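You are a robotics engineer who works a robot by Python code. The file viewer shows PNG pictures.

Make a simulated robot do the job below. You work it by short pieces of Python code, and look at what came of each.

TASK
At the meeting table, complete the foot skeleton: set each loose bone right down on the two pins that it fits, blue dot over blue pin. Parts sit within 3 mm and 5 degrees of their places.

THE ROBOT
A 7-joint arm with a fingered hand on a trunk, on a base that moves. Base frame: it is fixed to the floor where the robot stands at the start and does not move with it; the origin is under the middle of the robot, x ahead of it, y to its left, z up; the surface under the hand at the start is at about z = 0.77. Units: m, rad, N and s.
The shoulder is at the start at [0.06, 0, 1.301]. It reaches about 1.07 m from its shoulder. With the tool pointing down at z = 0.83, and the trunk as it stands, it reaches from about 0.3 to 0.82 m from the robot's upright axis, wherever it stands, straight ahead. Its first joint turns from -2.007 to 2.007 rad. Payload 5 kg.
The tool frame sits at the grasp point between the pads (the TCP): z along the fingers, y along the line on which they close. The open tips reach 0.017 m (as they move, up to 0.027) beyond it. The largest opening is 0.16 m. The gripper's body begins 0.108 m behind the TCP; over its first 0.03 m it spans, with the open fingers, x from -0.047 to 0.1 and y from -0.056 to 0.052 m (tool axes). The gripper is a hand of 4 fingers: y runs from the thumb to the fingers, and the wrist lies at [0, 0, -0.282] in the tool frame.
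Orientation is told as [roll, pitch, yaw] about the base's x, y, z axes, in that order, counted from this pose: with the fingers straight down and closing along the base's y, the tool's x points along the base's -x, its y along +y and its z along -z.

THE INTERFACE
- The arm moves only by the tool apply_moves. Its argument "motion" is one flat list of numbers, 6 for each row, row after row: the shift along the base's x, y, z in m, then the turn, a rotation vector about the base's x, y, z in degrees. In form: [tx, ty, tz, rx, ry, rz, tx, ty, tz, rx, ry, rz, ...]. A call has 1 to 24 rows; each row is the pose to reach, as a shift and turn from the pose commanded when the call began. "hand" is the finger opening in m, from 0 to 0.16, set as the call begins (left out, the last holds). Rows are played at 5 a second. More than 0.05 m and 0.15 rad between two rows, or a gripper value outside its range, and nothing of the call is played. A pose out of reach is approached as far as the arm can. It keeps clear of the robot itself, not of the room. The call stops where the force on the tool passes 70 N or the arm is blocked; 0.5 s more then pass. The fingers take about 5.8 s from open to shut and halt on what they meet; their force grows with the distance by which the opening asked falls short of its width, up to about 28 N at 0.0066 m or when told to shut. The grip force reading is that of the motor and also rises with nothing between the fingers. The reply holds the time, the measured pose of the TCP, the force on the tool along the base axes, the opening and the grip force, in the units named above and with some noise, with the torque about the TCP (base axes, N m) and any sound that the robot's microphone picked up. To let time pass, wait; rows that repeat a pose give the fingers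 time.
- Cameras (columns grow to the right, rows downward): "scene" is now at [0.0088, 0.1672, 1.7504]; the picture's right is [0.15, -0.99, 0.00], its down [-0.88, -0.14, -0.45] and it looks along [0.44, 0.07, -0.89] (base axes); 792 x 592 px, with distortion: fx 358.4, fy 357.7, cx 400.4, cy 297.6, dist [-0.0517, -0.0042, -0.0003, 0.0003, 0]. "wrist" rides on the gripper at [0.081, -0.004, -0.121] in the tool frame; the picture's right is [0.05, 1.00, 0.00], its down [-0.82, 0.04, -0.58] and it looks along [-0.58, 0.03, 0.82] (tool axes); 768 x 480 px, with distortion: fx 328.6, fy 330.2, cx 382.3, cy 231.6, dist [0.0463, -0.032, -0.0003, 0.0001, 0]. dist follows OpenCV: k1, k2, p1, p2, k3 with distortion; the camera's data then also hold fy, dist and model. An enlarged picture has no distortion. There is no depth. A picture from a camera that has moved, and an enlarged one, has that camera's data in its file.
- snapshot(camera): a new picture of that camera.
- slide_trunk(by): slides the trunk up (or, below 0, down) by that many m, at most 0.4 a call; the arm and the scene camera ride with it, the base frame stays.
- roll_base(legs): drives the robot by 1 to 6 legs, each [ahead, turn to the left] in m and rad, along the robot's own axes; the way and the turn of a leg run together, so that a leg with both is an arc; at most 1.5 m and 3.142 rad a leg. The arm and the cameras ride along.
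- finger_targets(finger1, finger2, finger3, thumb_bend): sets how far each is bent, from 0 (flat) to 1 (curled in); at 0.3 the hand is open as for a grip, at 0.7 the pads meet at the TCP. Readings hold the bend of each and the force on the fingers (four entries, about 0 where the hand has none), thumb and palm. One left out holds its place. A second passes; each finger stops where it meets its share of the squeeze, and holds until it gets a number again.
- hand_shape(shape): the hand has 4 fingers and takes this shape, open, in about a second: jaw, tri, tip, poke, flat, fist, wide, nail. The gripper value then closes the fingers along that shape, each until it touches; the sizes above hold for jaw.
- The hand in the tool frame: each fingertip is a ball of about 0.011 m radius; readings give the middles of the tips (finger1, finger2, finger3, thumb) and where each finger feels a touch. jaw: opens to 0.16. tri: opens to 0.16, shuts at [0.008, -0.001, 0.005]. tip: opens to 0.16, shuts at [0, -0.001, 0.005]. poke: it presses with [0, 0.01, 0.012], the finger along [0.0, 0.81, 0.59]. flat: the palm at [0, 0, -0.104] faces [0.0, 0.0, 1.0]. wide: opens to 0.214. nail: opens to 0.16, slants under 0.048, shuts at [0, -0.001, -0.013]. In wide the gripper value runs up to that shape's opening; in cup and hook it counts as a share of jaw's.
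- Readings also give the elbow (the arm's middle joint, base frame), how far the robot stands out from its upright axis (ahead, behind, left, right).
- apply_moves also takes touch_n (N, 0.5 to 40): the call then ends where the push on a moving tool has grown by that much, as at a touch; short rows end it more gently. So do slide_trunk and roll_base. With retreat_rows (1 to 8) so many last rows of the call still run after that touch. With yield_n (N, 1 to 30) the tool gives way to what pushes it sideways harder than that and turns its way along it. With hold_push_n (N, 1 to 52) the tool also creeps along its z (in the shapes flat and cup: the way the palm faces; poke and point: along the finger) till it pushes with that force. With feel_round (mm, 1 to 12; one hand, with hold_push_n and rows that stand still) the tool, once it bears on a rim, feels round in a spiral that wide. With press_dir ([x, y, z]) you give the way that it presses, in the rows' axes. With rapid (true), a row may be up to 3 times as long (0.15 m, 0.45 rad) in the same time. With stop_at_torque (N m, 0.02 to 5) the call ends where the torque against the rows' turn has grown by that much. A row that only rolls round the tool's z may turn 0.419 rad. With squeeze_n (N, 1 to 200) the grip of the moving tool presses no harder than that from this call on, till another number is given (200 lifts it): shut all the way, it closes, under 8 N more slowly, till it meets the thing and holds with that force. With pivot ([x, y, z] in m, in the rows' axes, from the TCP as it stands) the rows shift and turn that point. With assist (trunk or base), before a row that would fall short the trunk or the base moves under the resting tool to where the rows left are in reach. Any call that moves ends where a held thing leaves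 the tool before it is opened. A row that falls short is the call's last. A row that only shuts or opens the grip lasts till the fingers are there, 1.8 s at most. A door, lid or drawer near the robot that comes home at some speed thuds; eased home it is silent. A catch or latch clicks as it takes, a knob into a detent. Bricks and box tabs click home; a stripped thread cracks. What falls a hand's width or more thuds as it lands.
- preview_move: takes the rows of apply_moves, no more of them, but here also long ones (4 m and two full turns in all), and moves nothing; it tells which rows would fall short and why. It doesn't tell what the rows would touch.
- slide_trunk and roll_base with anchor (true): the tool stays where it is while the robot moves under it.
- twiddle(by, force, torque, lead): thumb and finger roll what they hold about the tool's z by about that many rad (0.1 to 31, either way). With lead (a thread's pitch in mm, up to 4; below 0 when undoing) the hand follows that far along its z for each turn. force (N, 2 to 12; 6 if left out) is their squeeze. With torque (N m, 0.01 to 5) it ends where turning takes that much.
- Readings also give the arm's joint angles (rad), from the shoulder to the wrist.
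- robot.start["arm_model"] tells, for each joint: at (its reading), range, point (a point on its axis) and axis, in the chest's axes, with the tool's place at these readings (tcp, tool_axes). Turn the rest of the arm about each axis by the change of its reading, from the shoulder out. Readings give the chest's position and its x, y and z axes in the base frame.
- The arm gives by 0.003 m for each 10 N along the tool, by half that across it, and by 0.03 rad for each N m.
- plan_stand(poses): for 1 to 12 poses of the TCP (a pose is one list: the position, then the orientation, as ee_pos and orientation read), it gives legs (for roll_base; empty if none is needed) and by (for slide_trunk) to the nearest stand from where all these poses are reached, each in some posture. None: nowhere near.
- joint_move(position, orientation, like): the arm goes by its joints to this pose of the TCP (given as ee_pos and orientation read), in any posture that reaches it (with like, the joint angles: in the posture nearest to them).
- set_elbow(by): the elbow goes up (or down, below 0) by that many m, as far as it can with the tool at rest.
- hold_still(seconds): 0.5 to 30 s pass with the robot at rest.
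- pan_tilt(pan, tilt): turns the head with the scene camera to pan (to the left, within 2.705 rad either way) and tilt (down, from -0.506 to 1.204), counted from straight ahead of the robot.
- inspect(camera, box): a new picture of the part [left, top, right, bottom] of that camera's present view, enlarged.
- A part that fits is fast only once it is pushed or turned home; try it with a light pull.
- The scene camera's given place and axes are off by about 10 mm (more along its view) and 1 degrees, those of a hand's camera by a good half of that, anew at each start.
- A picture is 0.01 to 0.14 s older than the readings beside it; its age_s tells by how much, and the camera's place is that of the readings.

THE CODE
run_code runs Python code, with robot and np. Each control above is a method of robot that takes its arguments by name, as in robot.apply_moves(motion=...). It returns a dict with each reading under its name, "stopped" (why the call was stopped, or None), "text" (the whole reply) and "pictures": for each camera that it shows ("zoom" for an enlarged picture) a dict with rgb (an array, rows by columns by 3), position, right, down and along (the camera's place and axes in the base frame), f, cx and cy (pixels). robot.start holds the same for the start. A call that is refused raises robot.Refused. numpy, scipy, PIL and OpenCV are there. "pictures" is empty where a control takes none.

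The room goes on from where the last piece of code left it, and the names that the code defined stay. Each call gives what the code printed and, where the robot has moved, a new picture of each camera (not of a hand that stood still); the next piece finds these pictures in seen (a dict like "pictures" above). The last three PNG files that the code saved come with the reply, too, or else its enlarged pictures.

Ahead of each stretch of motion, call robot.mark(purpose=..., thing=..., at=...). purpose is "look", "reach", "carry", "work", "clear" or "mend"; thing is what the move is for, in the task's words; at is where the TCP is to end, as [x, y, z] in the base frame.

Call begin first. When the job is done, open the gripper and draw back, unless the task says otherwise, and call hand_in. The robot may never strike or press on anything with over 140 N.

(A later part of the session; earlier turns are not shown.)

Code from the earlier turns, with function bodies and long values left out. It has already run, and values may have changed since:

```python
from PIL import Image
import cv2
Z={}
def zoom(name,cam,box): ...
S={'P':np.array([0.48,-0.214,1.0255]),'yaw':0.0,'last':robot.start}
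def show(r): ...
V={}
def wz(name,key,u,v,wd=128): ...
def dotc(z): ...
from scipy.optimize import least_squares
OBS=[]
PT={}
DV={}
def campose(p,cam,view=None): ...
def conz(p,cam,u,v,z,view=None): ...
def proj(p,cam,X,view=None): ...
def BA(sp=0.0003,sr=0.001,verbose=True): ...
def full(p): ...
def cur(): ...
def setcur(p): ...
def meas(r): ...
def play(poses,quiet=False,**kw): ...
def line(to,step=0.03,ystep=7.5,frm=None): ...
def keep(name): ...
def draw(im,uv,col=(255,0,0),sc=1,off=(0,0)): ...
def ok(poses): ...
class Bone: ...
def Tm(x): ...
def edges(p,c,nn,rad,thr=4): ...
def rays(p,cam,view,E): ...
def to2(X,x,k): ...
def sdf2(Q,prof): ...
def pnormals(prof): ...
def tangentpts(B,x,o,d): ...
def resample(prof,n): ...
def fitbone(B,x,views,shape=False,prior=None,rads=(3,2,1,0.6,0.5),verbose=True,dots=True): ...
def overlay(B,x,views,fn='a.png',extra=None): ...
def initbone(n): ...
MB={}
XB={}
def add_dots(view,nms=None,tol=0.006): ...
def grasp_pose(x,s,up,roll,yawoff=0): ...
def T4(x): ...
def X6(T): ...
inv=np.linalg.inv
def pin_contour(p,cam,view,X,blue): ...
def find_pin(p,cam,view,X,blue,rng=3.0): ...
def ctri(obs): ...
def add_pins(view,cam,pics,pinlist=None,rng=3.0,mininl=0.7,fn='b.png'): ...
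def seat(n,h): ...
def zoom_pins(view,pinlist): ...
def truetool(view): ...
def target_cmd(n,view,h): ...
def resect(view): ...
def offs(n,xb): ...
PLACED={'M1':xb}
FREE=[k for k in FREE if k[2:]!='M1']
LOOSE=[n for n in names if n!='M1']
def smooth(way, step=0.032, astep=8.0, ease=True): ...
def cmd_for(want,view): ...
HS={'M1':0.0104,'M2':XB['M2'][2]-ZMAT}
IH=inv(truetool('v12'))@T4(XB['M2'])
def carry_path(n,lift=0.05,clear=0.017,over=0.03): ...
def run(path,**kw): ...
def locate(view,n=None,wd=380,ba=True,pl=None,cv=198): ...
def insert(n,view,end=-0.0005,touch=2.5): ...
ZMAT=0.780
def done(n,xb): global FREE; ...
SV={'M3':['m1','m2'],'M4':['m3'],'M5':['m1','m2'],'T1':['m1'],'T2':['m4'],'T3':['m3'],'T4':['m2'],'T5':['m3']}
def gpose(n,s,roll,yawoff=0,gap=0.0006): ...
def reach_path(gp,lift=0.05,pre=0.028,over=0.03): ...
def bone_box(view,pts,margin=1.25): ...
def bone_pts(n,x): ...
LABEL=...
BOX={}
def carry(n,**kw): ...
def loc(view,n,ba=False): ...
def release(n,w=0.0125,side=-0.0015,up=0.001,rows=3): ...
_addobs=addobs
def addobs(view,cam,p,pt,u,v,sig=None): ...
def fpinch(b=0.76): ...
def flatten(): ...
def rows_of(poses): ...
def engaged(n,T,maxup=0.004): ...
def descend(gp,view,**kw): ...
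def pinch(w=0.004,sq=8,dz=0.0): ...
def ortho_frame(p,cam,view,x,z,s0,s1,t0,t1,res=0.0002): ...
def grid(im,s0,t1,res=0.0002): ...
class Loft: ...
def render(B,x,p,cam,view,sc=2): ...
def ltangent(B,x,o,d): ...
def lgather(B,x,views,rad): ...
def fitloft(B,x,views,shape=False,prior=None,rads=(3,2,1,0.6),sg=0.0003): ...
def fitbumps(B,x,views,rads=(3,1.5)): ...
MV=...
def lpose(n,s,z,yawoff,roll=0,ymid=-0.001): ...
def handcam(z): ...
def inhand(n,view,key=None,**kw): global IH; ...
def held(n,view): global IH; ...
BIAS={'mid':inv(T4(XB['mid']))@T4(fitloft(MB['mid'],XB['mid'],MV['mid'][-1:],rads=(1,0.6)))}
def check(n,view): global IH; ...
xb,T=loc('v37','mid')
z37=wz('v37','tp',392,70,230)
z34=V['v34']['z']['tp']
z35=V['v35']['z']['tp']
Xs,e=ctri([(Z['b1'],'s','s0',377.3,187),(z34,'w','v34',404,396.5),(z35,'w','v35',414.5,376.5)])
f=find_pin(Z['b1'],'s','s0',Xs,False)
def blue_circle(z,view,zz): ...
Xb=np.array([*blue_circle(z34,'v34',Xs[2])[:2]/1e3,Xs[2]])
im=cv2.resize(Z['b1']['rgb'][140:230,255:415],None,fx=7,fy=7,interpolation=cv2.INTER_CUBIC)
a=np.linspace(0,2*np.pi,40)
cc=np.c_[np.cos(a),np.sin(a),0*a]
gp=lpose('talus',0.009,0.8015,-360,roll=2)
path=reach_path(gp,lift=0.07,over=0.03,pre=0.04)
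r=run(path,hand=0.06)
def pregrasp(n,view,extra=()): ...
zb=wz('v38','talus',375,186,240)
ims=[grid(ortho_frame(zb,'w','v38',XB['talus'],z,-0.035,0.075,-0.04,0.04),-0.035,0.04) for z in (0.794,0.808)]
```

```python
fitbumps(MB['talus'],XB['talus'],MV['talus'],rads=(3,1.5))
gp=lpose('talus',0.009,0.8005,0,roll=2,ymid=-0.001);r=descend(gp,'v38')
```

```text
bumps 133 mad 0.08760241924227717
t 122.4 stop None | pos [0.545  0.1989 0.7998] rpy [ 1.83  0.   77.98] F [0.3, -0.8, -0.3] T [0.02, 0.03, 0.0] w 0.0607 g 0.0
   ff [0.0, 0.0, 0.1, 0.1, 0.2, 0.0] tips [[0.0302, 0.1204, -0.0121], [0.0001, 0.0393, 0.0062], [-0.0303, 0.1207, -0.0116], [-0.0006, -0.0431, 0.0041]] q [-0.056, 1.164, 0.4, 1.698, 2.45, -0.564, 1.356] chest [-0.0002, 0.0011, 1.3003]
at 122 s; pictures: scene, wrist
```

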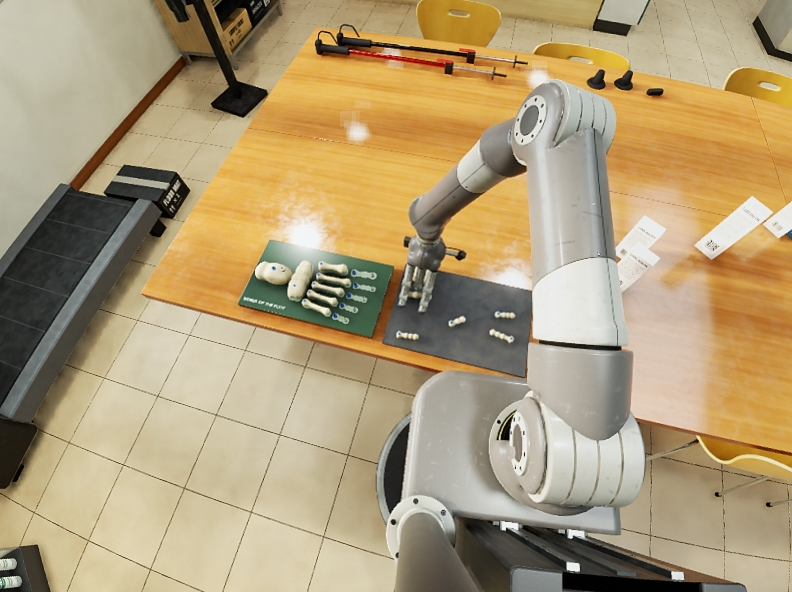

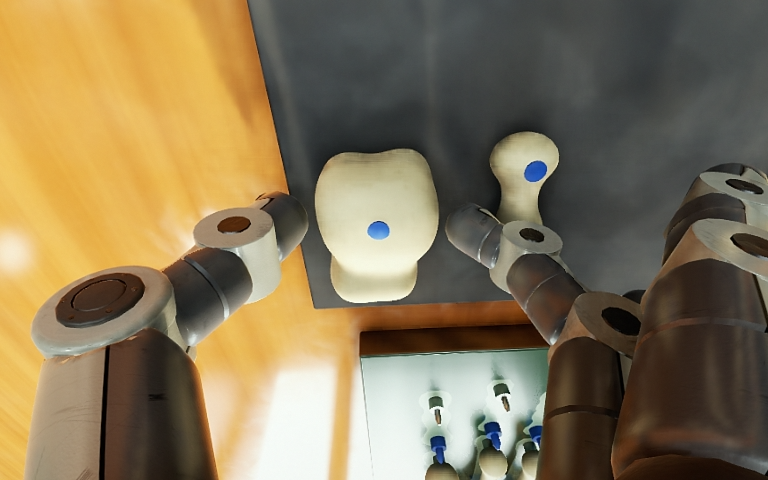

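```python
assert r['ee_pos'][2]<0.804 and not r['stopped']
pregrasp('talus','v39');BOX['talus']=(375,238,320);zb=wz('v39','talus',*BOX['talus']);MV['talus'].append((zb,'w','v39'))
fitbumps(MB['talus'],XB['talus'],MV['talus']+MV['talus'][-1:]*2,rads=(2,1));overlay(MB['talus'],XB['talus'],MV['talus'][-1:])
BIAS['talus']=inv(T4(XB['talus']))@T4(fitloft(MB['talus'],XB['talus'],MV['talus'][-1:],rads=(1,0.6)))
r=pinch(w=0.035,sq=12)
```

```text
v39 tool by cam [ 0.5447  0.1997  0.801  78.0044  1.8685  0.0551] cmd [   0.5449    0.1985    0.7996 -282.0152    2.107     0.3968] scene [0.0088 0.1675 1.7497]
[('talus', np.float64(1.06)), ('T1', np.float64(1.16))]
chi2 246.0 dof 474
w [ 2.0065 -0.8985  5.6437 14.4631  0.6658  0.5637] +- [0.1836 0.355  0.5077 0.7272 0.7057 0.6004]
s [-13.5004   0.7881  14.4391 -11.0226  -8.644   27.8575] +- [1.9623 2.4373 0.9145 2.6516 2.2374 1.5036]
bumps 134 mad 0.08210251151465497
pose [ 0.5441  0.1887  0.796  77.9071 -0.3968  0.2279] sd [0.07 0.13 0.2  0.21 0.35 0.25] mad 0.045 n 200 dots 1 ends -21.0 50.3
t 123.5 stop None | pos [0.5451 0.1988 0.7996] rpy [ 1.72 -0.11 78.04] F [-0.4, -0.2, -0.5] T [0.01, -0.06, 0.0] w 0.0465 g 12.1
   ff [0.1, 9.7, 0.0, 0.1, 9.9, 0.0] tips [[0.0295, 0.1144, -0.0056], [0.0005, 0.0321, 0.0056], [-0.0293, 0.1144, -0.0067], [-0.0003, -0.0351, 0.0039]] q [-0.056, 1.164, 0.4, 1.698, 2.449, -0.562, 1.358] chest [-0.0001, 0.0011, 1.3003]
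[None, [0.0013, 0.0251, 0.0056], None, [0.0009, -0.0253, 0.0049]]
at 124 s; pictures: scene, wrist, a.png
```

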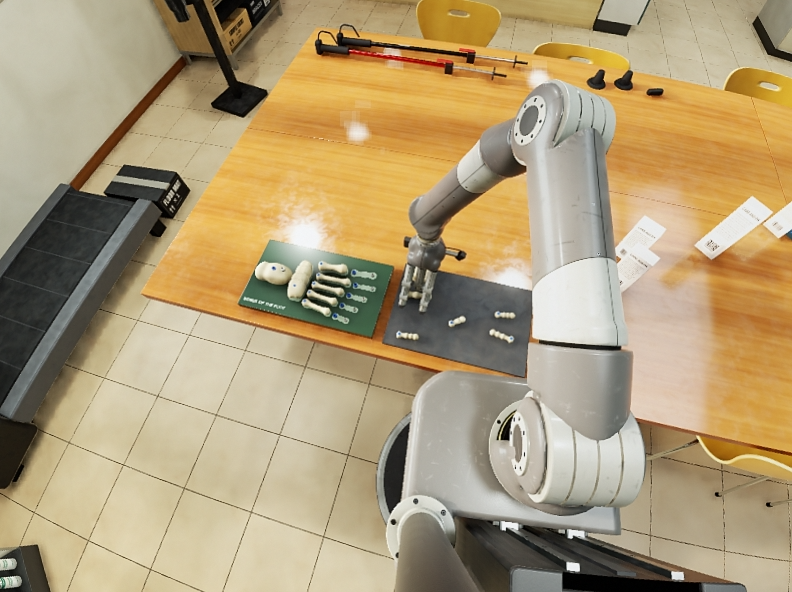

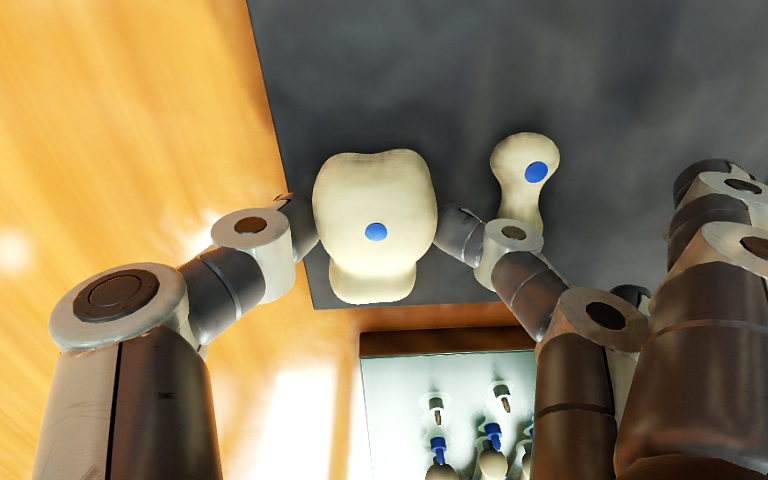

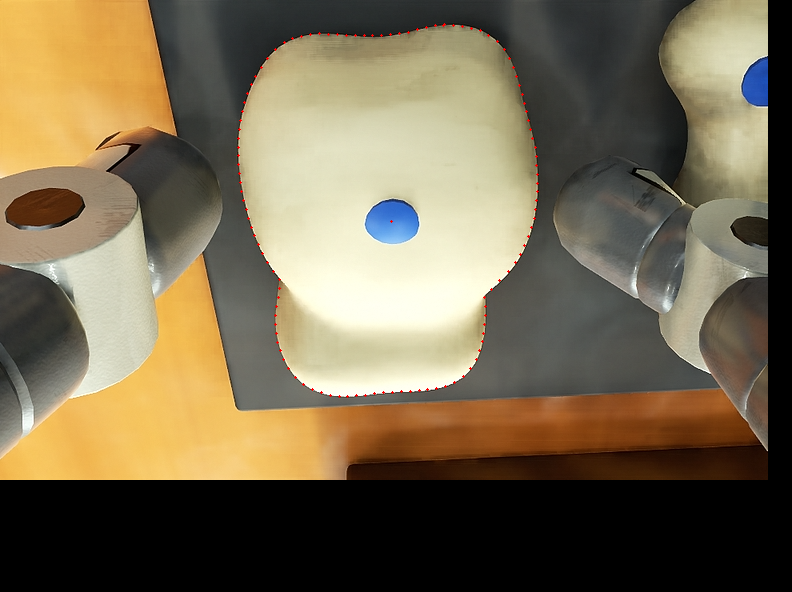

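```python
HS['talus']=XB['talus'][2]-ZMAT
held('talus','v40');IH=IH@inv(BIAS['talus'])
fin=X6(T4(seat('talus',HS['talus']-0.002))@inv(IH));path=carry_path('talus',lift=0.09,over=0.025)
print(robot.preview_move(motion=rows_of(path[::-1][::2][::-1]+[fin]))['text'])
r=carry('talus',lift=0.09,over=0.025);print(r['elbow'])
```

```text
v40 tool by cam [ 0.5448  0.1997  0.8009 78.0066  1.8445  0.0559] cmd [   0.5449    0.1985    0.7996 -282.0152    2.107     0.3968] scene [0.0089 0.1675 1.7497]
pose [-0.0103 -0.0017 -0.0034  0.1515 -1.8305  0.5416] sd [0.14 0.07 0.21 0.21 0.35 0.25] mad 0.046 n 199 dots 1 ends -21.0 50.3
moved in grasp [0.8032 0.1476 1.5157 0.2626 0.0177 0.6009]
27 rows; hover [  0.4983   0.6329   0.8725 -89.1247   1.4384  -0.3099] IH [-0.0104 -0.0017 -0.0034  0.1436 -1.4376  0.3136]
every row is in reach
fingertips at the last pose, as now bent (base frame): [[0.612, 0.665, 0.862], [0.531, 0.633, 0.849], [0.613, 0.605, 0.863], [0.463, 0.632, 0.849]]
27 rows; hover [  0.4983   0.6329   0.8725 -89.1247   1.4384  -0.3099] IH [-0.0104 -0.0017 -0.0034  0.1436 -1.4376  0.3136]
t 130.0 stop None | pos [0.4983 0.6322 0.873 ] rpy [  1.15  -0.74 -89.15] F [0.7, 0.8, -0.7] T [0.0, 0.0, 0.0] w 0.0458 g 12.2
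   ff [0.1, 10.1, 0.0, 0.0, 10.0, 0.0] tips [[0.0297, 0.0952, 0.0041], [-0.0004, 0.033, 0.0057], [-0.0296, 0.0962, 0.0047], [-0.0003, -0.0351, 0.0039]] q [-0.827, 1.707, 1.222, 0.302, 2.318, -1.6, -1.557] chest [0.0, 0.0011, 1.3003]
[0.2915, 0.3062, 1.2368]
at 130 s; pictures: scene, wrist, a.png
```

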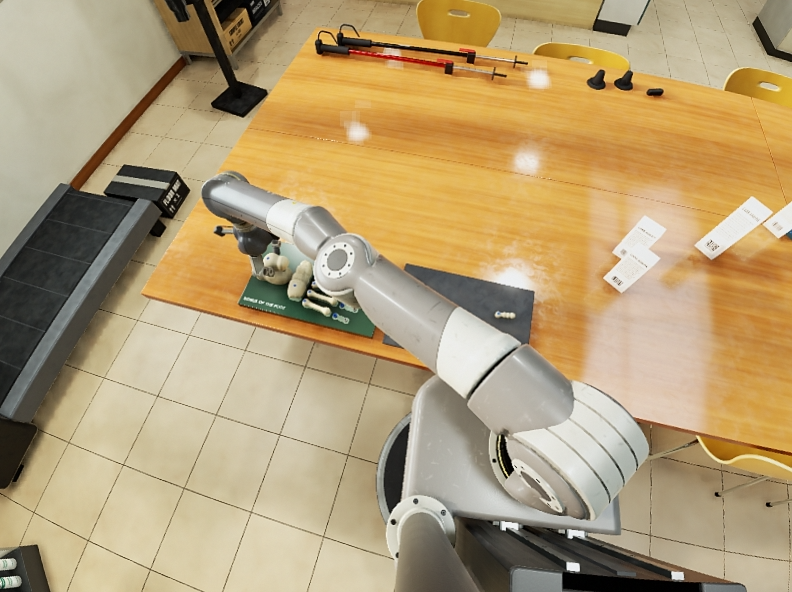

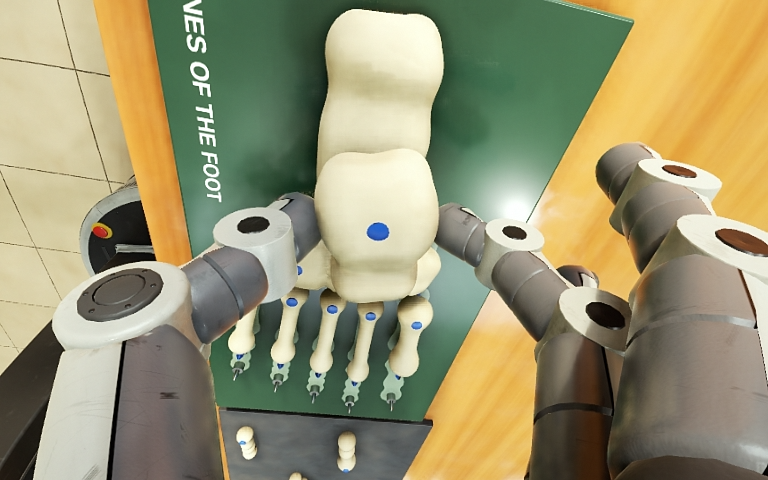

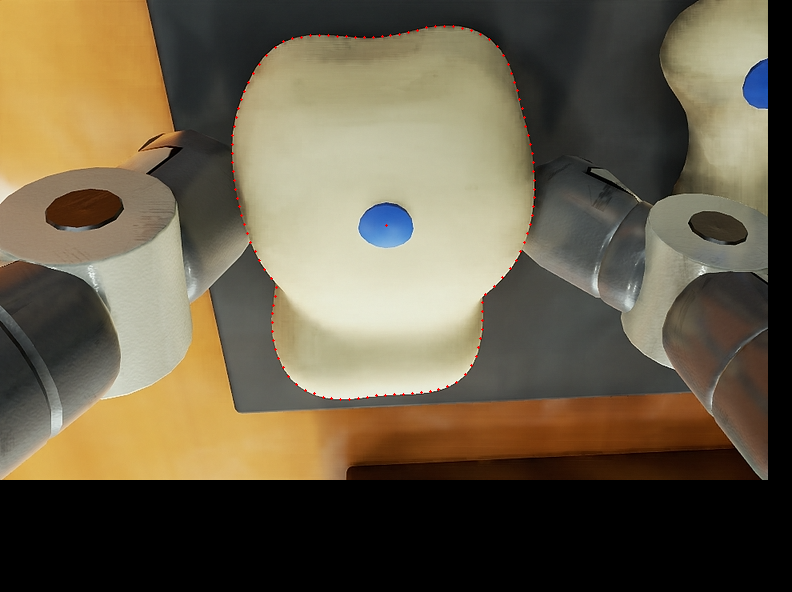

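```python
xb,T=loc('v41','talus',True)
zoom('h41','scene',[245,240,315,292]);DV['s41']=DV['s0']
overlay(MB['talus'],xb,[(Z['h41'],'s','s41'),(V['v41']['z']['talus'],'w','v41')],extra=[PT[k] for k in PT if k[:2]=='p_' or k in('b_talus','s_talus')])
print(dotc(Z['h41']),proj(Z['h41'],'s',PT['p_mid'],'s41'),proj(Z['h41'],'s',(T4(xb)@[0,0,MB['talus'].hd,1])[:3],'s41'))
```

```text
v41 tool by cam [  0.4978   0.6343   0.8727 -89.1527   1.1769  -0.7035] cmd [  0.4983   0.6329   0.8725 -89.1247   1.4384  -0.3099] scene [0.009  0.1676 1.7498]
v41 {'s_T1': (0.88, -0.01), 's_T2': (0.88, -0.01), 's_T3': (0.88, -0.02), 's_T4': (0.9, -0.01), 's_T5': (0.88, -0.01)}
   p_M1 area ratio 1.25
   p_M2 area ratio 1.17
   p_M3 area ratio 1.2
   p_M4 area ratio 1.24
   p_mid area ratio 0.38
chi2 254.2 dof 492
w [ 1.985  -0.9216  5.6351 14.3111  0.741   0.393 ] +- [0.1827 0.3543 0.5077 0.7158 0.6968 0.5951]
s [-13.3165   0.848   14.339  -10.9871  -8.8217  27.7291] +- [1.9609 2.4344 0.9137 2.6491 2.2362 1.502 ]
pose [-0.0103 -0.001  -0.0038  0.0968 -2.024   0.85  ] sd [0.14 0.07 0.21 0.21 0.35 0.25] mad 0.050 n 200 dots 1 ends -21.0 50.3
talus over collars (along,across,up) blue [-0.47  0.55 33.07] steel [-0.47  0.56 33.16] yaw,roll,pitch [ 0.01 -0.48 -0.17]
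[(np.float64(262.5884194053208), np.float64(207.52738654147106), np.int32(639)), (np.float64(565.573482428115), np.float64(512.0239616613419), np.int32(626))] [563.6897 513.1275] [257.8415 210.7482]
at 130 s; pictures: a.png
```

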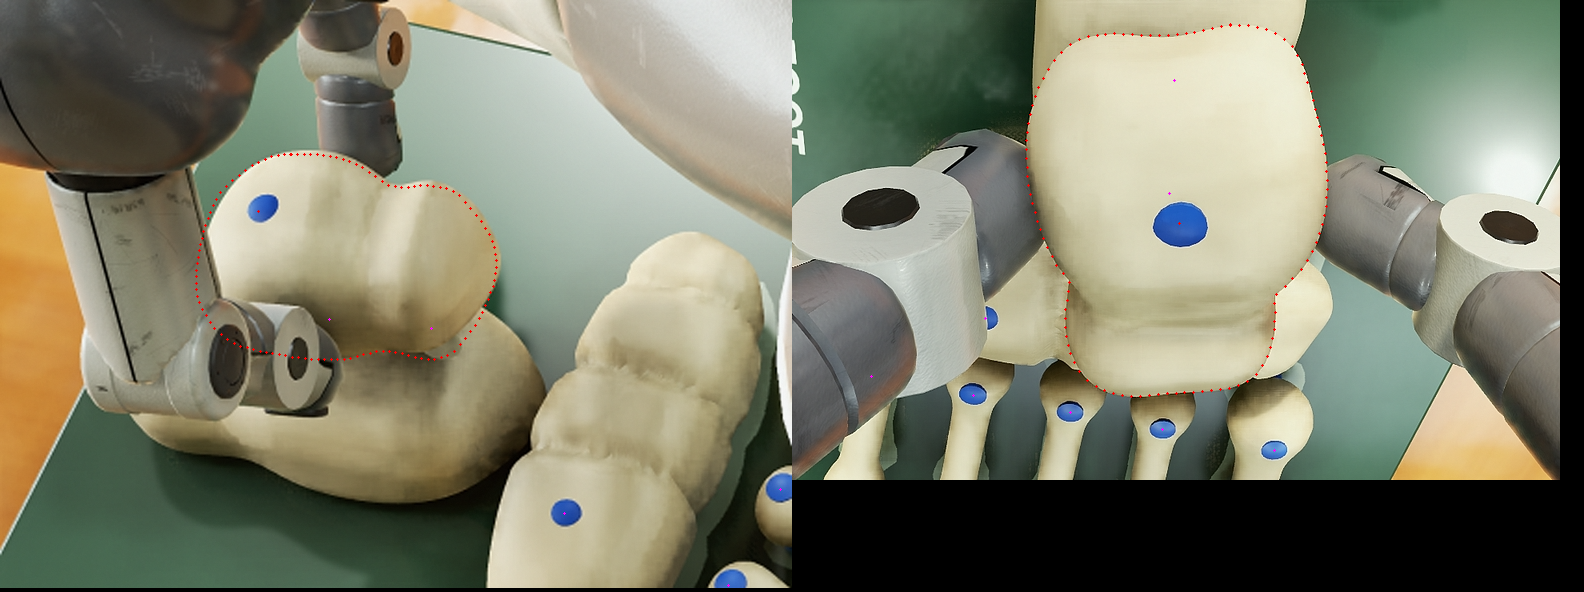

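```python
t1=cur()+[-0.0007,0,-0.003,0,0.3,0];r=play([t1],touch_n=4)
r=robot.slide_trunk(by=-0.0135,touch_n=6);S['last']=r;show(r);c=cur();c[2]=r['ee_pos'][2];setcur(c);print(r['trunk travel left (down, up)'])
```

```text
t 130.7 stop None | pos [0.4981 0.633  0.8696] rpy [  1.72  -0.63 -89.15] F [0.2, 0.1, -0.7] T [0.0, -0.02, -0.01] w 0.0458 g 12.2
   ff [0.0, 10.1, 0.1, 0.1, 10.0, 0.1] tips [[0.0297, 0.0952, 0.0041], [-0.0004, 0.033, 0.0057], [-0.0296, 0.0962, 0.0047], [-0.0003, -0.0351, 0.0039]] q [-0.81, 1.702, 1.21, 0.349, 2.304, -1.58, -1.536] chest [-0.001, 0.0002, 1.3003]
t 132.1 stop the force on the tool changed by as much as was asked; the commanded pose is now the measured one | pos [0.4975 0.6342 0.8644] rpy [  1.72  -0.52 -89.15] F [-0.4, 0.4, 0.3] T [-0.02, 0.0, 0.01] w 0.0462 g 12.1
   ff [0.0, 10.4, 0.0, 0.1, 10.6, 0.1] tips [[0.0297, 0.0952, 0.0041], [-0.0004, 0.033, 0.0057], [-0.0296, 0.0962, 0.0047], [-0.0003, -0.0351, 0.0039]] q [-0.808, 1.709, 1.264, 0.344, 2.257, -1.593, -1.531] chest [-0.0007, 0.0003, 1.293]
[-0.901, 0.089]
at 132 s; pictures: scene, wrist
```

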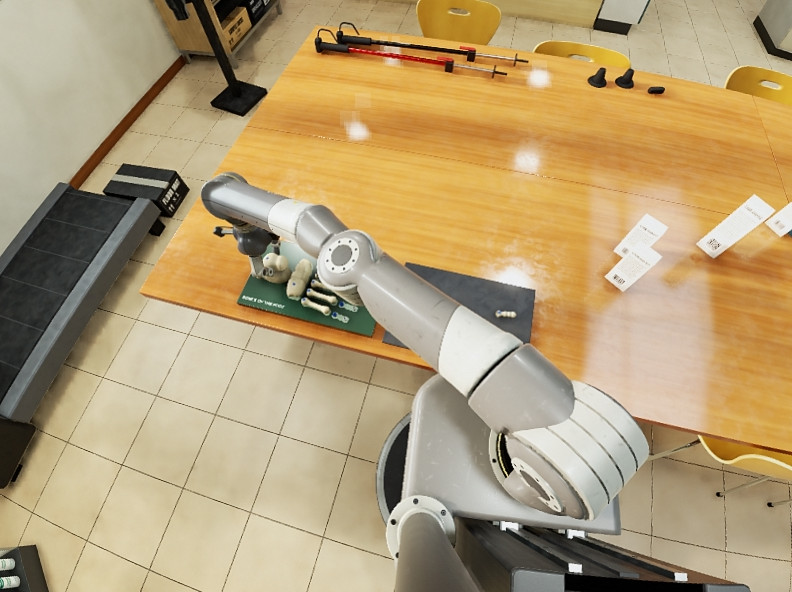

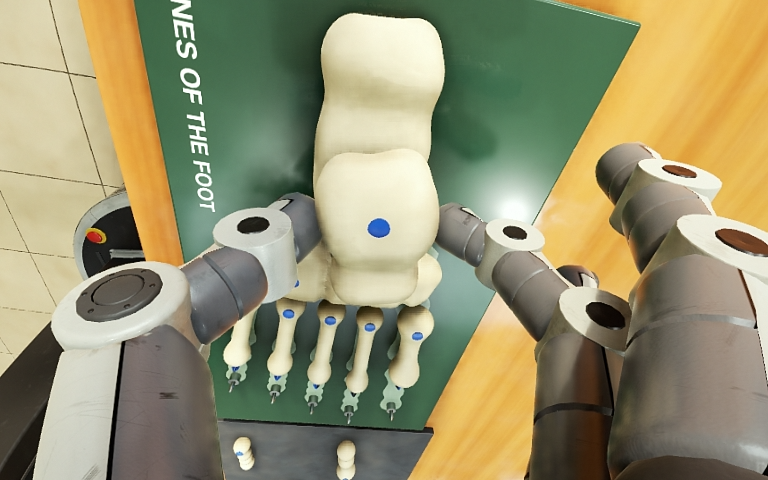

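```python
xb,T=loc('v42','talus');print(HS['talus'])
```

```text
v42 tool by cam [  0.498    0.6336   0.8646 -89.2497   1.7439  -0.6956] cmd [  0.4976   0.6329   0.8644 -89.1247   1.7384  -0.3099] scene [0.0087 0.1676 1.7415]
v42 {'s_T1': (0.88, -0.01), 's_T2': (0.88, -0.01), 's_T3': (0.9, -0.01), 's_T4': (0.9, -0.02), 's_T5': (0.88, -0.02)}
   p_M1 area ratio 1.25
   p_M2 area ratio 1.17
   p_M3 area ratio 1.18
   p_M4 area ratio 1.25
   p_mid area ratio 0.18
resect [ 0.24  0.21 -0.46  1.65  0.03  1.11] res [0.5 0.1 0.1 0.1 0.3 0.4 0.5 0.4 0.1]
pose [-0.0105 -0.0008 -0.004   0.2258 -2.361  -3.0041] sd [0.15 0.07 0.23 0.21 0.36 0.26] mad 0.079 n 197 dots 1 ends -21.0 50.3
talus over collars (along,across,up) blue [-1.28  0.87 23.82] steel [-1.34  0.82 25.69] yaw,roll,pitch [-0.09 -0.22 -3.84]
0.01599708606894268
at 132 s; pictures: a.png
```

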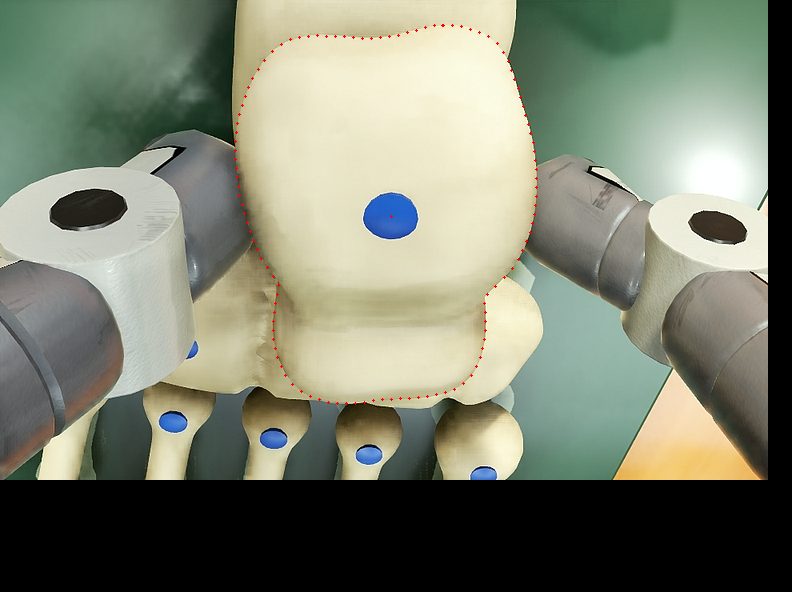

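```python
zoom('h42','scene',[245,243,335,323]);zoom('h42b','scene',[250,245,305,286]);zoom('h42c','scene',[295,285,360,333])
def scene_resect(view,pics):
    DV.pop(view,None);OBS[:]=[o for o in OBS if o[0]!=view]
    if FREE: add_pins(view,'s',pics,FREE,rng=2.5,fn=None)
    for z in pics:
        for m in PLACED:
            if 'p_'+m not in PT: continue
            uv=proj(z,'s',PT['p_'+m])
            for u,v,A in dotc(z):
                if np.hypot(u-uv[0],v-uv[1])<z['f']*0.003 and A>0.000033*z['f']**2: _addobs(view,'s',z,'p_'+m,u,v,0.0004)
    resect(view);OBS[:]=[o for o in OBS if o[0]!=view]
scene_resect('s42',[Z['h42'],Z['h42c']])
print(dotc(Z['h42b']),proj(Z['h42b'],'s',(T4(xb)@[0,0,MB['talus'].hd,1])[:3],'s42'))
zb=V['v42']['z']['talus'];d1=max(dotc(zb),key=lambda q:q[2]);d2=dotc(Z['h42b'])[0]
print(ctri([(zb,'w','v42',*d1[:2]),(Z['h42b'],'s','s42',*d2[:2])]),(T4(xb)@[0,0,MB['talus'].hd,1])[:3])
print('pins anew',ctri([(Z['b1'],'s','s0',376.8,187.9),(z34,'w','v34',404,396.5),(z35,'w','v35',414.5,376.5)]),PT['s_talus'])
overlay(MB['talus'],xb,[(Z['h42b'],'s','s42')],extra=[PT['s_talus'],PT['s_talus']+[0,0,0.01]])
```

```text
s42 {'b_T5': (0.73, -0.13), 'b_T4': (0.71, -0.14), 's_T4': (0.81, -0.02), 's_T5': (0.92, -0.02)}
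resect [ 0.06  0.07 -0.06  0.06 -0.11  0.49] res [0.4 0.1 0.2 0.6 1.4 0.6 0.6 0.4]
[(np.float64(264.81188118811883), np.float64(201.27970297029702), np.int32(808)), (np.float64(611.2036144578313), np.float64(533.7132530120482), np.int32(830))] [263.8798 204.6663]
(array([0.4978, 0.6457, 0.8792]), np.float64(0.0002395983698261031)) [0.4974 0.6458 0.8788]
pins anew (array([0.4967, 0.6156, 0.8359]), np.float64(0.0003230164553600517)) [0.497  0.6153 0.836 ]
at 132 s; pictures: a.png
```

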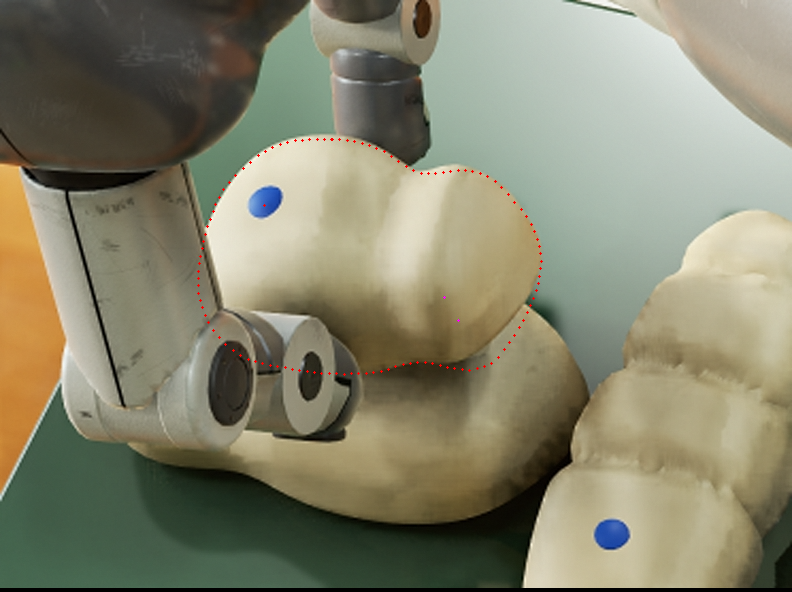

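```python
for k in('b_talus','s_talus'): PT[k]=PT[k]+[-0.0005,0.0002,0]
V['v42']['cmd']=meas(S['last']);setcur(V['v42']['cmd'])
t1=target_cmd('talus','v42',HS['talus']+0.0115);print(cur(),t1)
robot.mark(purpose='mend',thing=LABEL['talus'],at=t1[:3].tolist())
c=cur();m_=(c+t1)/2;m_[2]=t1[2]
r=play(ok([m_,t1]))
```

```text
[  0.4975   0.6342   0.8644 -89.1522   1.7189  -0.5157] [  0.4962   0.6328   0.8674 -89.0487   1.9341   3.3233]
t 133.0 stop None | pos [0.4978 0.6325 0.8659] rpy [  1.83   3.15 -89.09] F [0.2, -0.6, -1.1] T [0.01, 0.02, 0.04] w 0.0462 g 12.2
   ff [0.0, 10.2, 0.1, 0.0, 10.2, 0.1] tips [[0.0297, 0.0952, 0.0041], [-0.0004, 0.033, 0.0057], [-0.0296, 0.0962, 0.0047], [-0.0003, -0.0351, 0.0039]] q [-0.646, 1.656, 1.232, 0.658, 2.196, -1.463, -1.442] chest [-0.0005, 0.0002, 1.2929]
at 133 s; pictures: scene, wrist
```

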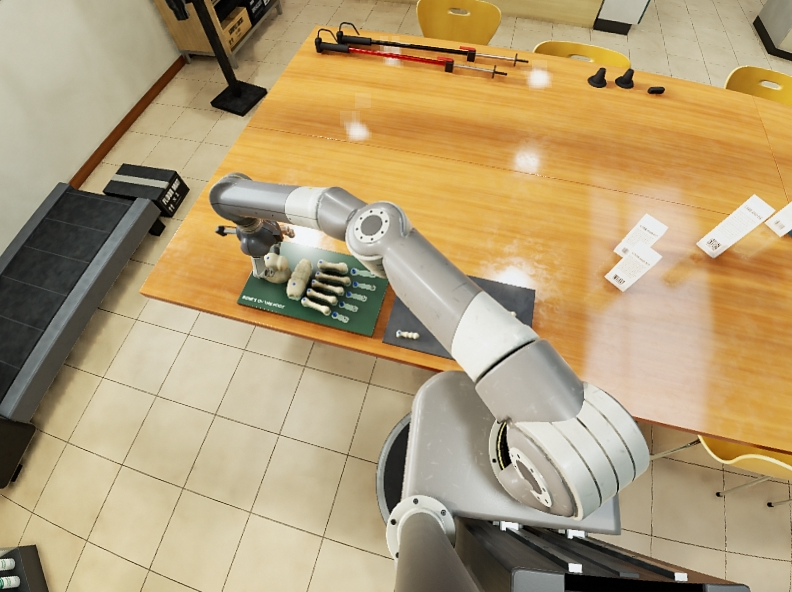

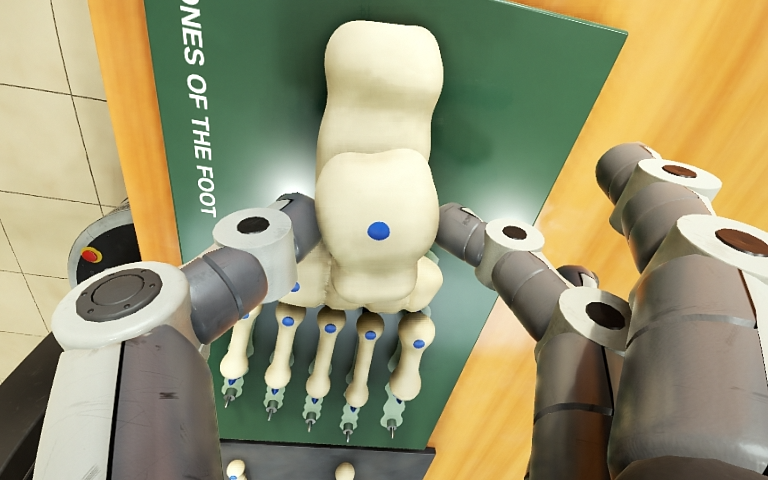

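```python
xb,T=loc('v43','talus')
```

```text
v43 tool by cam [  0.4973   0.631    0.8673 -89.0885   1.8991   3.1266] cmd [  0.4962   0.6328   0.8674 -89.0487   1.9341   3.3233] scene [0.009  0.1676 1.7414]
v43 {'s_T1': (0.9, -0.03), 's_T2': (0.92, -0.02), 's_T3': (0.88, -0.04), 's_T4': (0.88, -0.03), 's_T5': (0.9, -0.03)}
   p_M1 area ratio 1.22
   p_M2 area ratio 1.13
   p_M3 area ratio 1.16
   p_M4 area ratio 1.22
resect [ 0.03  1.19 -0.77  1.64 -2.27 -0.51] res [0.9 0.6 0.3 0.6 1.1 0.6 1.  1.  0.6]
pose [-0.0103 -0.0009 -0.0038  0.1486 -2.3899 -0.0237] sd [0.14 0.07 0.21 0.22 0.36 0.26] mad 0.060 n 190 dots 1 ends -21.0 50.3
talus over collars (along,across,up) blue [ 0.36  0.57 27.11] steel [ 0.33  0.57 25.67] yaw,roll,pitch [-0.    0.04  2.96]
at 133 s; pictures: a.png
```

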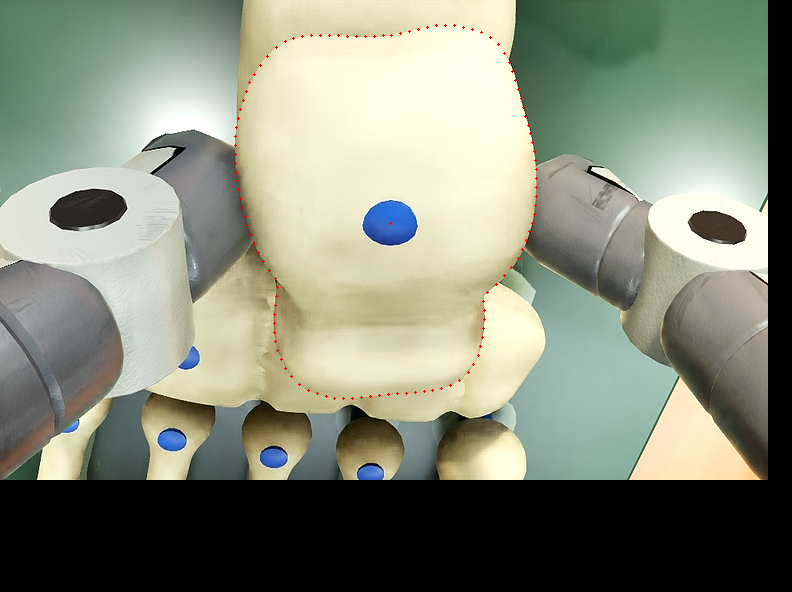

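```python
t1=target_cmd('talus','v43',HS['talus']+0.0112)+[-0.0003,0,0,0,0,-0.3];t2=t1-[0,0,0.0045,0,0,0];print(cur(),t1)
robot.mark(purpose='carry',thing=LABEL['talus'],at=(t1[:3]-[0,0,0.011]).tolist())
r=play(ok([(cur()+t1)/2,t1]+line(t2,0.001,frm=t1)),touch_n=4)
if r['stopped']: t2[2]=r['ee_pos'][2];setcur(t2)
```

```text
[  0.4962   0.6328   0.8674 -89.0487   1.9341   3.3233] [  0.4953   0.6334   0.868  -89.0457   1.8996   0.0615]
t 134.6 stop None | pos [0.4961 0.6321 0.8621] rpy [  1.72   0.06 -88.98] F [-0.7, 0.1, -0.2] T [0.02, -0.02, 0.01] w 0.0462 g 11.8
   ff [0.0, 10.2, 0.0, 0.1, 10.4, 0.0] tips [[0.0297, 0.0952, 0.0041], [-0.0004, 0.033, 0.0057], [-0.0296, 0.0962, 0.0047], [-0.0003, -0.0351, 0.0039]] q [-0.752, 1.691, 1.244, 0.464, 2.239, -1.557, -1.489] chest [-0.0006, 0.0006, 1.293]
at 135 s; pictures: scene, wrist
```

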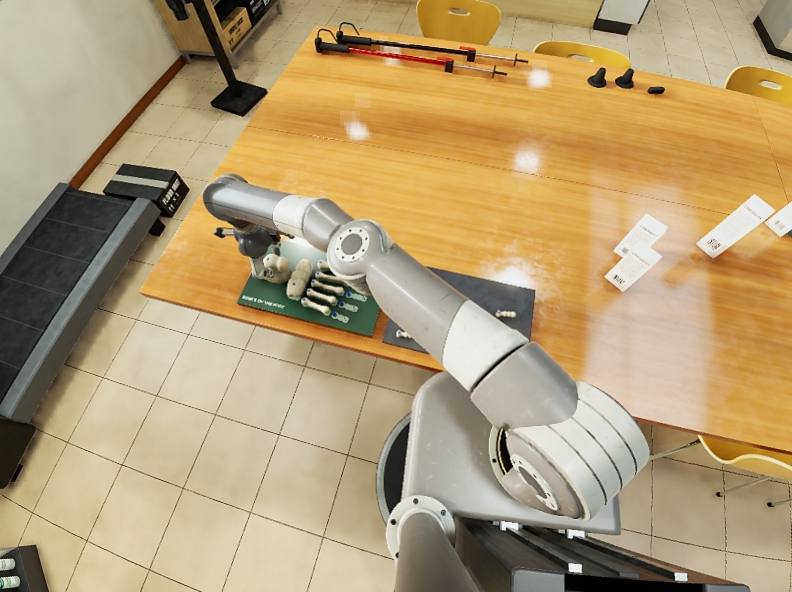

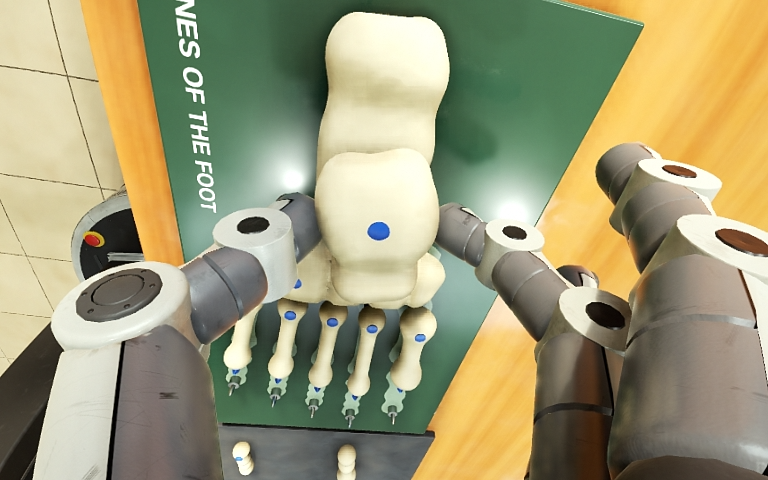

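```python
xb,T=loc('v44','talus')
```

```text
v44 tool by cam [  0.4962   0.6336   0.8625 -89.0635   1.8842  -0.0975] cmd [  0.4953   0.6334   0.8635 -89.0457   1.8996   0.0615] scene [0.0088 0.1681 1.7414]
v44 {'s_T1': (0.88, -0.0), 's_T2': (0.88, -0.01), 's_T3': (0.88, -0.01), 's_T4': (0.9, -0.0), 's_T5': (0.9, -0.02)}
   p_M1 area ratio 1.24
   p_M2 area ratio 1.19
   p_M3 area ratio 1.18
   p_M4 area ratio 1.25
   p_mid area ratio 0.45
resect [ 0.04 -0.52  0.03 -0.32 -0.1   0.06] res [0.7 0.6 0.2 0.2 0.7 0.4 0.4 0.3 0.5]
pose [-0.0104 -0.0009 -0.0038  0.1148 -2.4045  0.1617] sd [0.14 0.07 0.21 0.22 0.36 0.26] mad 0.064 n 195 dots 1 ends -21.0 50.3
talus over collars (along,across,up) blue [-0.13 -0.73 22.77] steel [-0.13 -0.72 22.86] yaw,roll,pitch [ 0.02 -0.12 -0.19]
at 135 s; pictures: a.png
```

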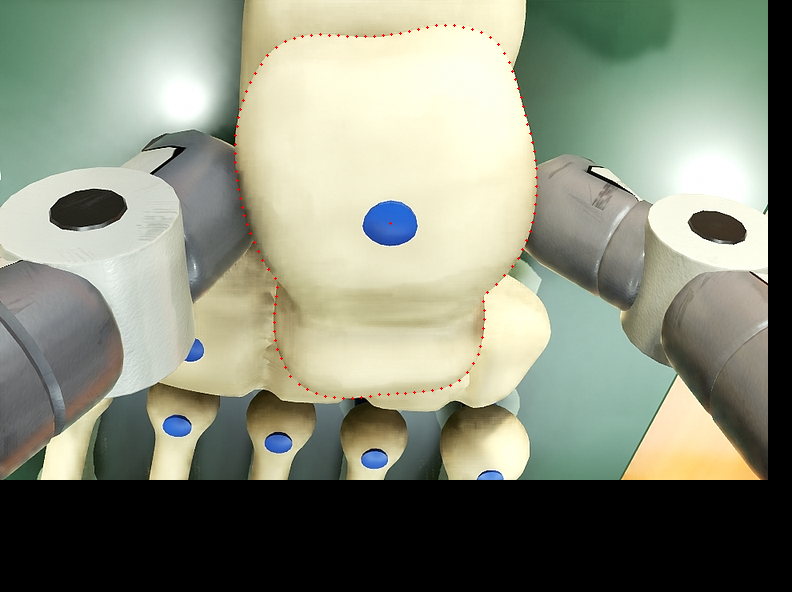

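```python
t2=cur()+[0.0001,0,-0.0072,0,0,0.2]
r=play(ok(line(t2,0.0015)),touch_n=7)
if r['stopped']: t2[2]=r['ee_pos'][2];setcur(t2)
```

```text
t 136.1 stop None | pos [0.4972 0.6328 0.8558] rpy [  1.83   0.06 -88.98] F [0.2, 1.6, 0.2] T [-0.03, -0.01, 0.04] w 0.0462 g 12.3
   ff [0.1, 10.3, 0.1, 0.1, 10.2, 0.1] tips [[0.0297, 0.0952, 0.0041], [-0.0004, 0.033, 0.0057], [-0.0296, 0.0962, 0.0047], [-0.0003, -0.0351, 0.0039]] q [-0.766, 1.705, 1.246, 0.433, 2.238, -1.55, -1.504] chest [-0.0006, 0.0005, 1.293]
at 136 s; pictures: scene, wrist
```

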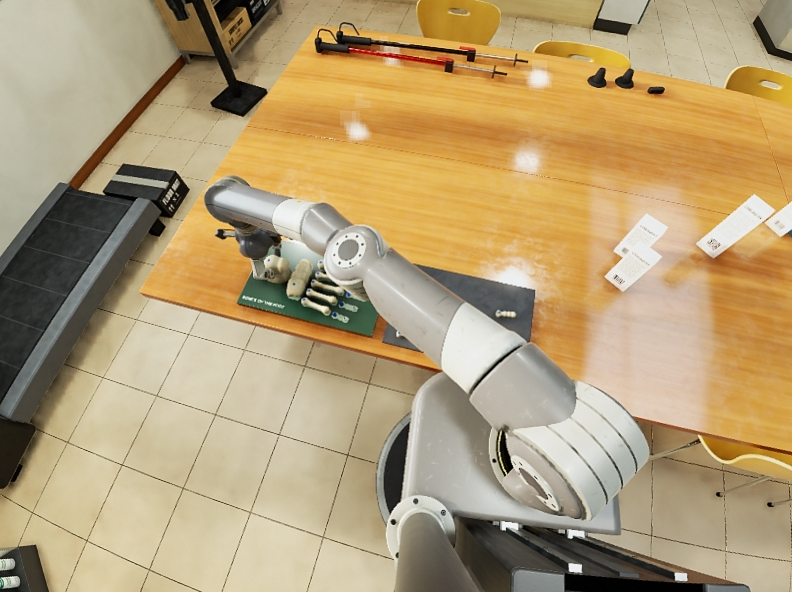

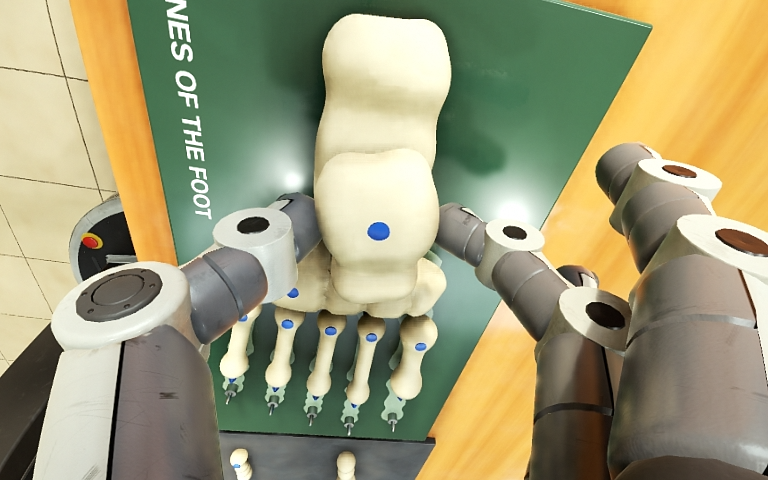

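```python
xb,T=loc('v45','talus')
if engaged('talus',T,0.002): r=release('talus',w=0.064,side=0.0,up=0.0,rows=1)
```

```text
v45 tool by cam [  0.4961   0.6322   0.8557 -89.1479   1.9225  -0.0262] cmd [  0.4954   0.6334   0.8563 -89.0457   1.8996   0.2615] scene [0.0088 0.1679 1.7414]
v45 {'s_T1': (0.88, -0.03), 's_T2': (0.88, -0.02), 's_T3': (0.9, -0.03), 's_T4': (0.9, -0.03), 's_T5': (0.9, -0.03)}
   p_M1 area ratio 1.23
   p_M2 area ratio 1.22
   p_M3 area ratio 1.19
   p_M4 area ratio 1.25
   p_M5 area ratio 0.41
   p_mid area ratio 0.73
resect [ 0.41  0.52 -0.09  0.66 -0.37  1.27] res [0.8 0.1 0.2 0.3 0.5 0.8 0.3 0.4 0.2]
pose [-0.0103 -0.0008 -0.0038  0.2022 -2.3294  0.1757] sd [0.14 0.07 0.22 0.22 0.36 0.26] mad 0.056 n 193 dots 1 ends -21.0 50.3
talus over collars (along,across,up) blue [ 0.24 -0.36 15.7 ] steel [ 0.24 -0.31 15.72] yaw,roll,pitch [ 0.09  0.01 -0.05]
t 137.6 stop None | pos [0.4975 0.6326 0.8555] rpy [  1.83   0.06 -89.09] F [0.0, 0.1, 0.6] T [-0.02, 0.03, -0.01] w 0.0638 g 0.1
   ff [0.0, 0.1, 0.0, 0.1, 0.0, 0.0] tips [[0.0292, 0.1245, -0.0148], [0.0, 0.0422, 0.006], [-0.0299, 0.1231, -0.0141], [-0.0002, -0.045, 0.0035]] q [-0.768, 1.705, 1.246, 0.429, 2.238, -1.55, -1.506] chest [-0.0006, 0.0004, 1.293]
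None
at 138 s; pictures: scene, wrist, a.png
```

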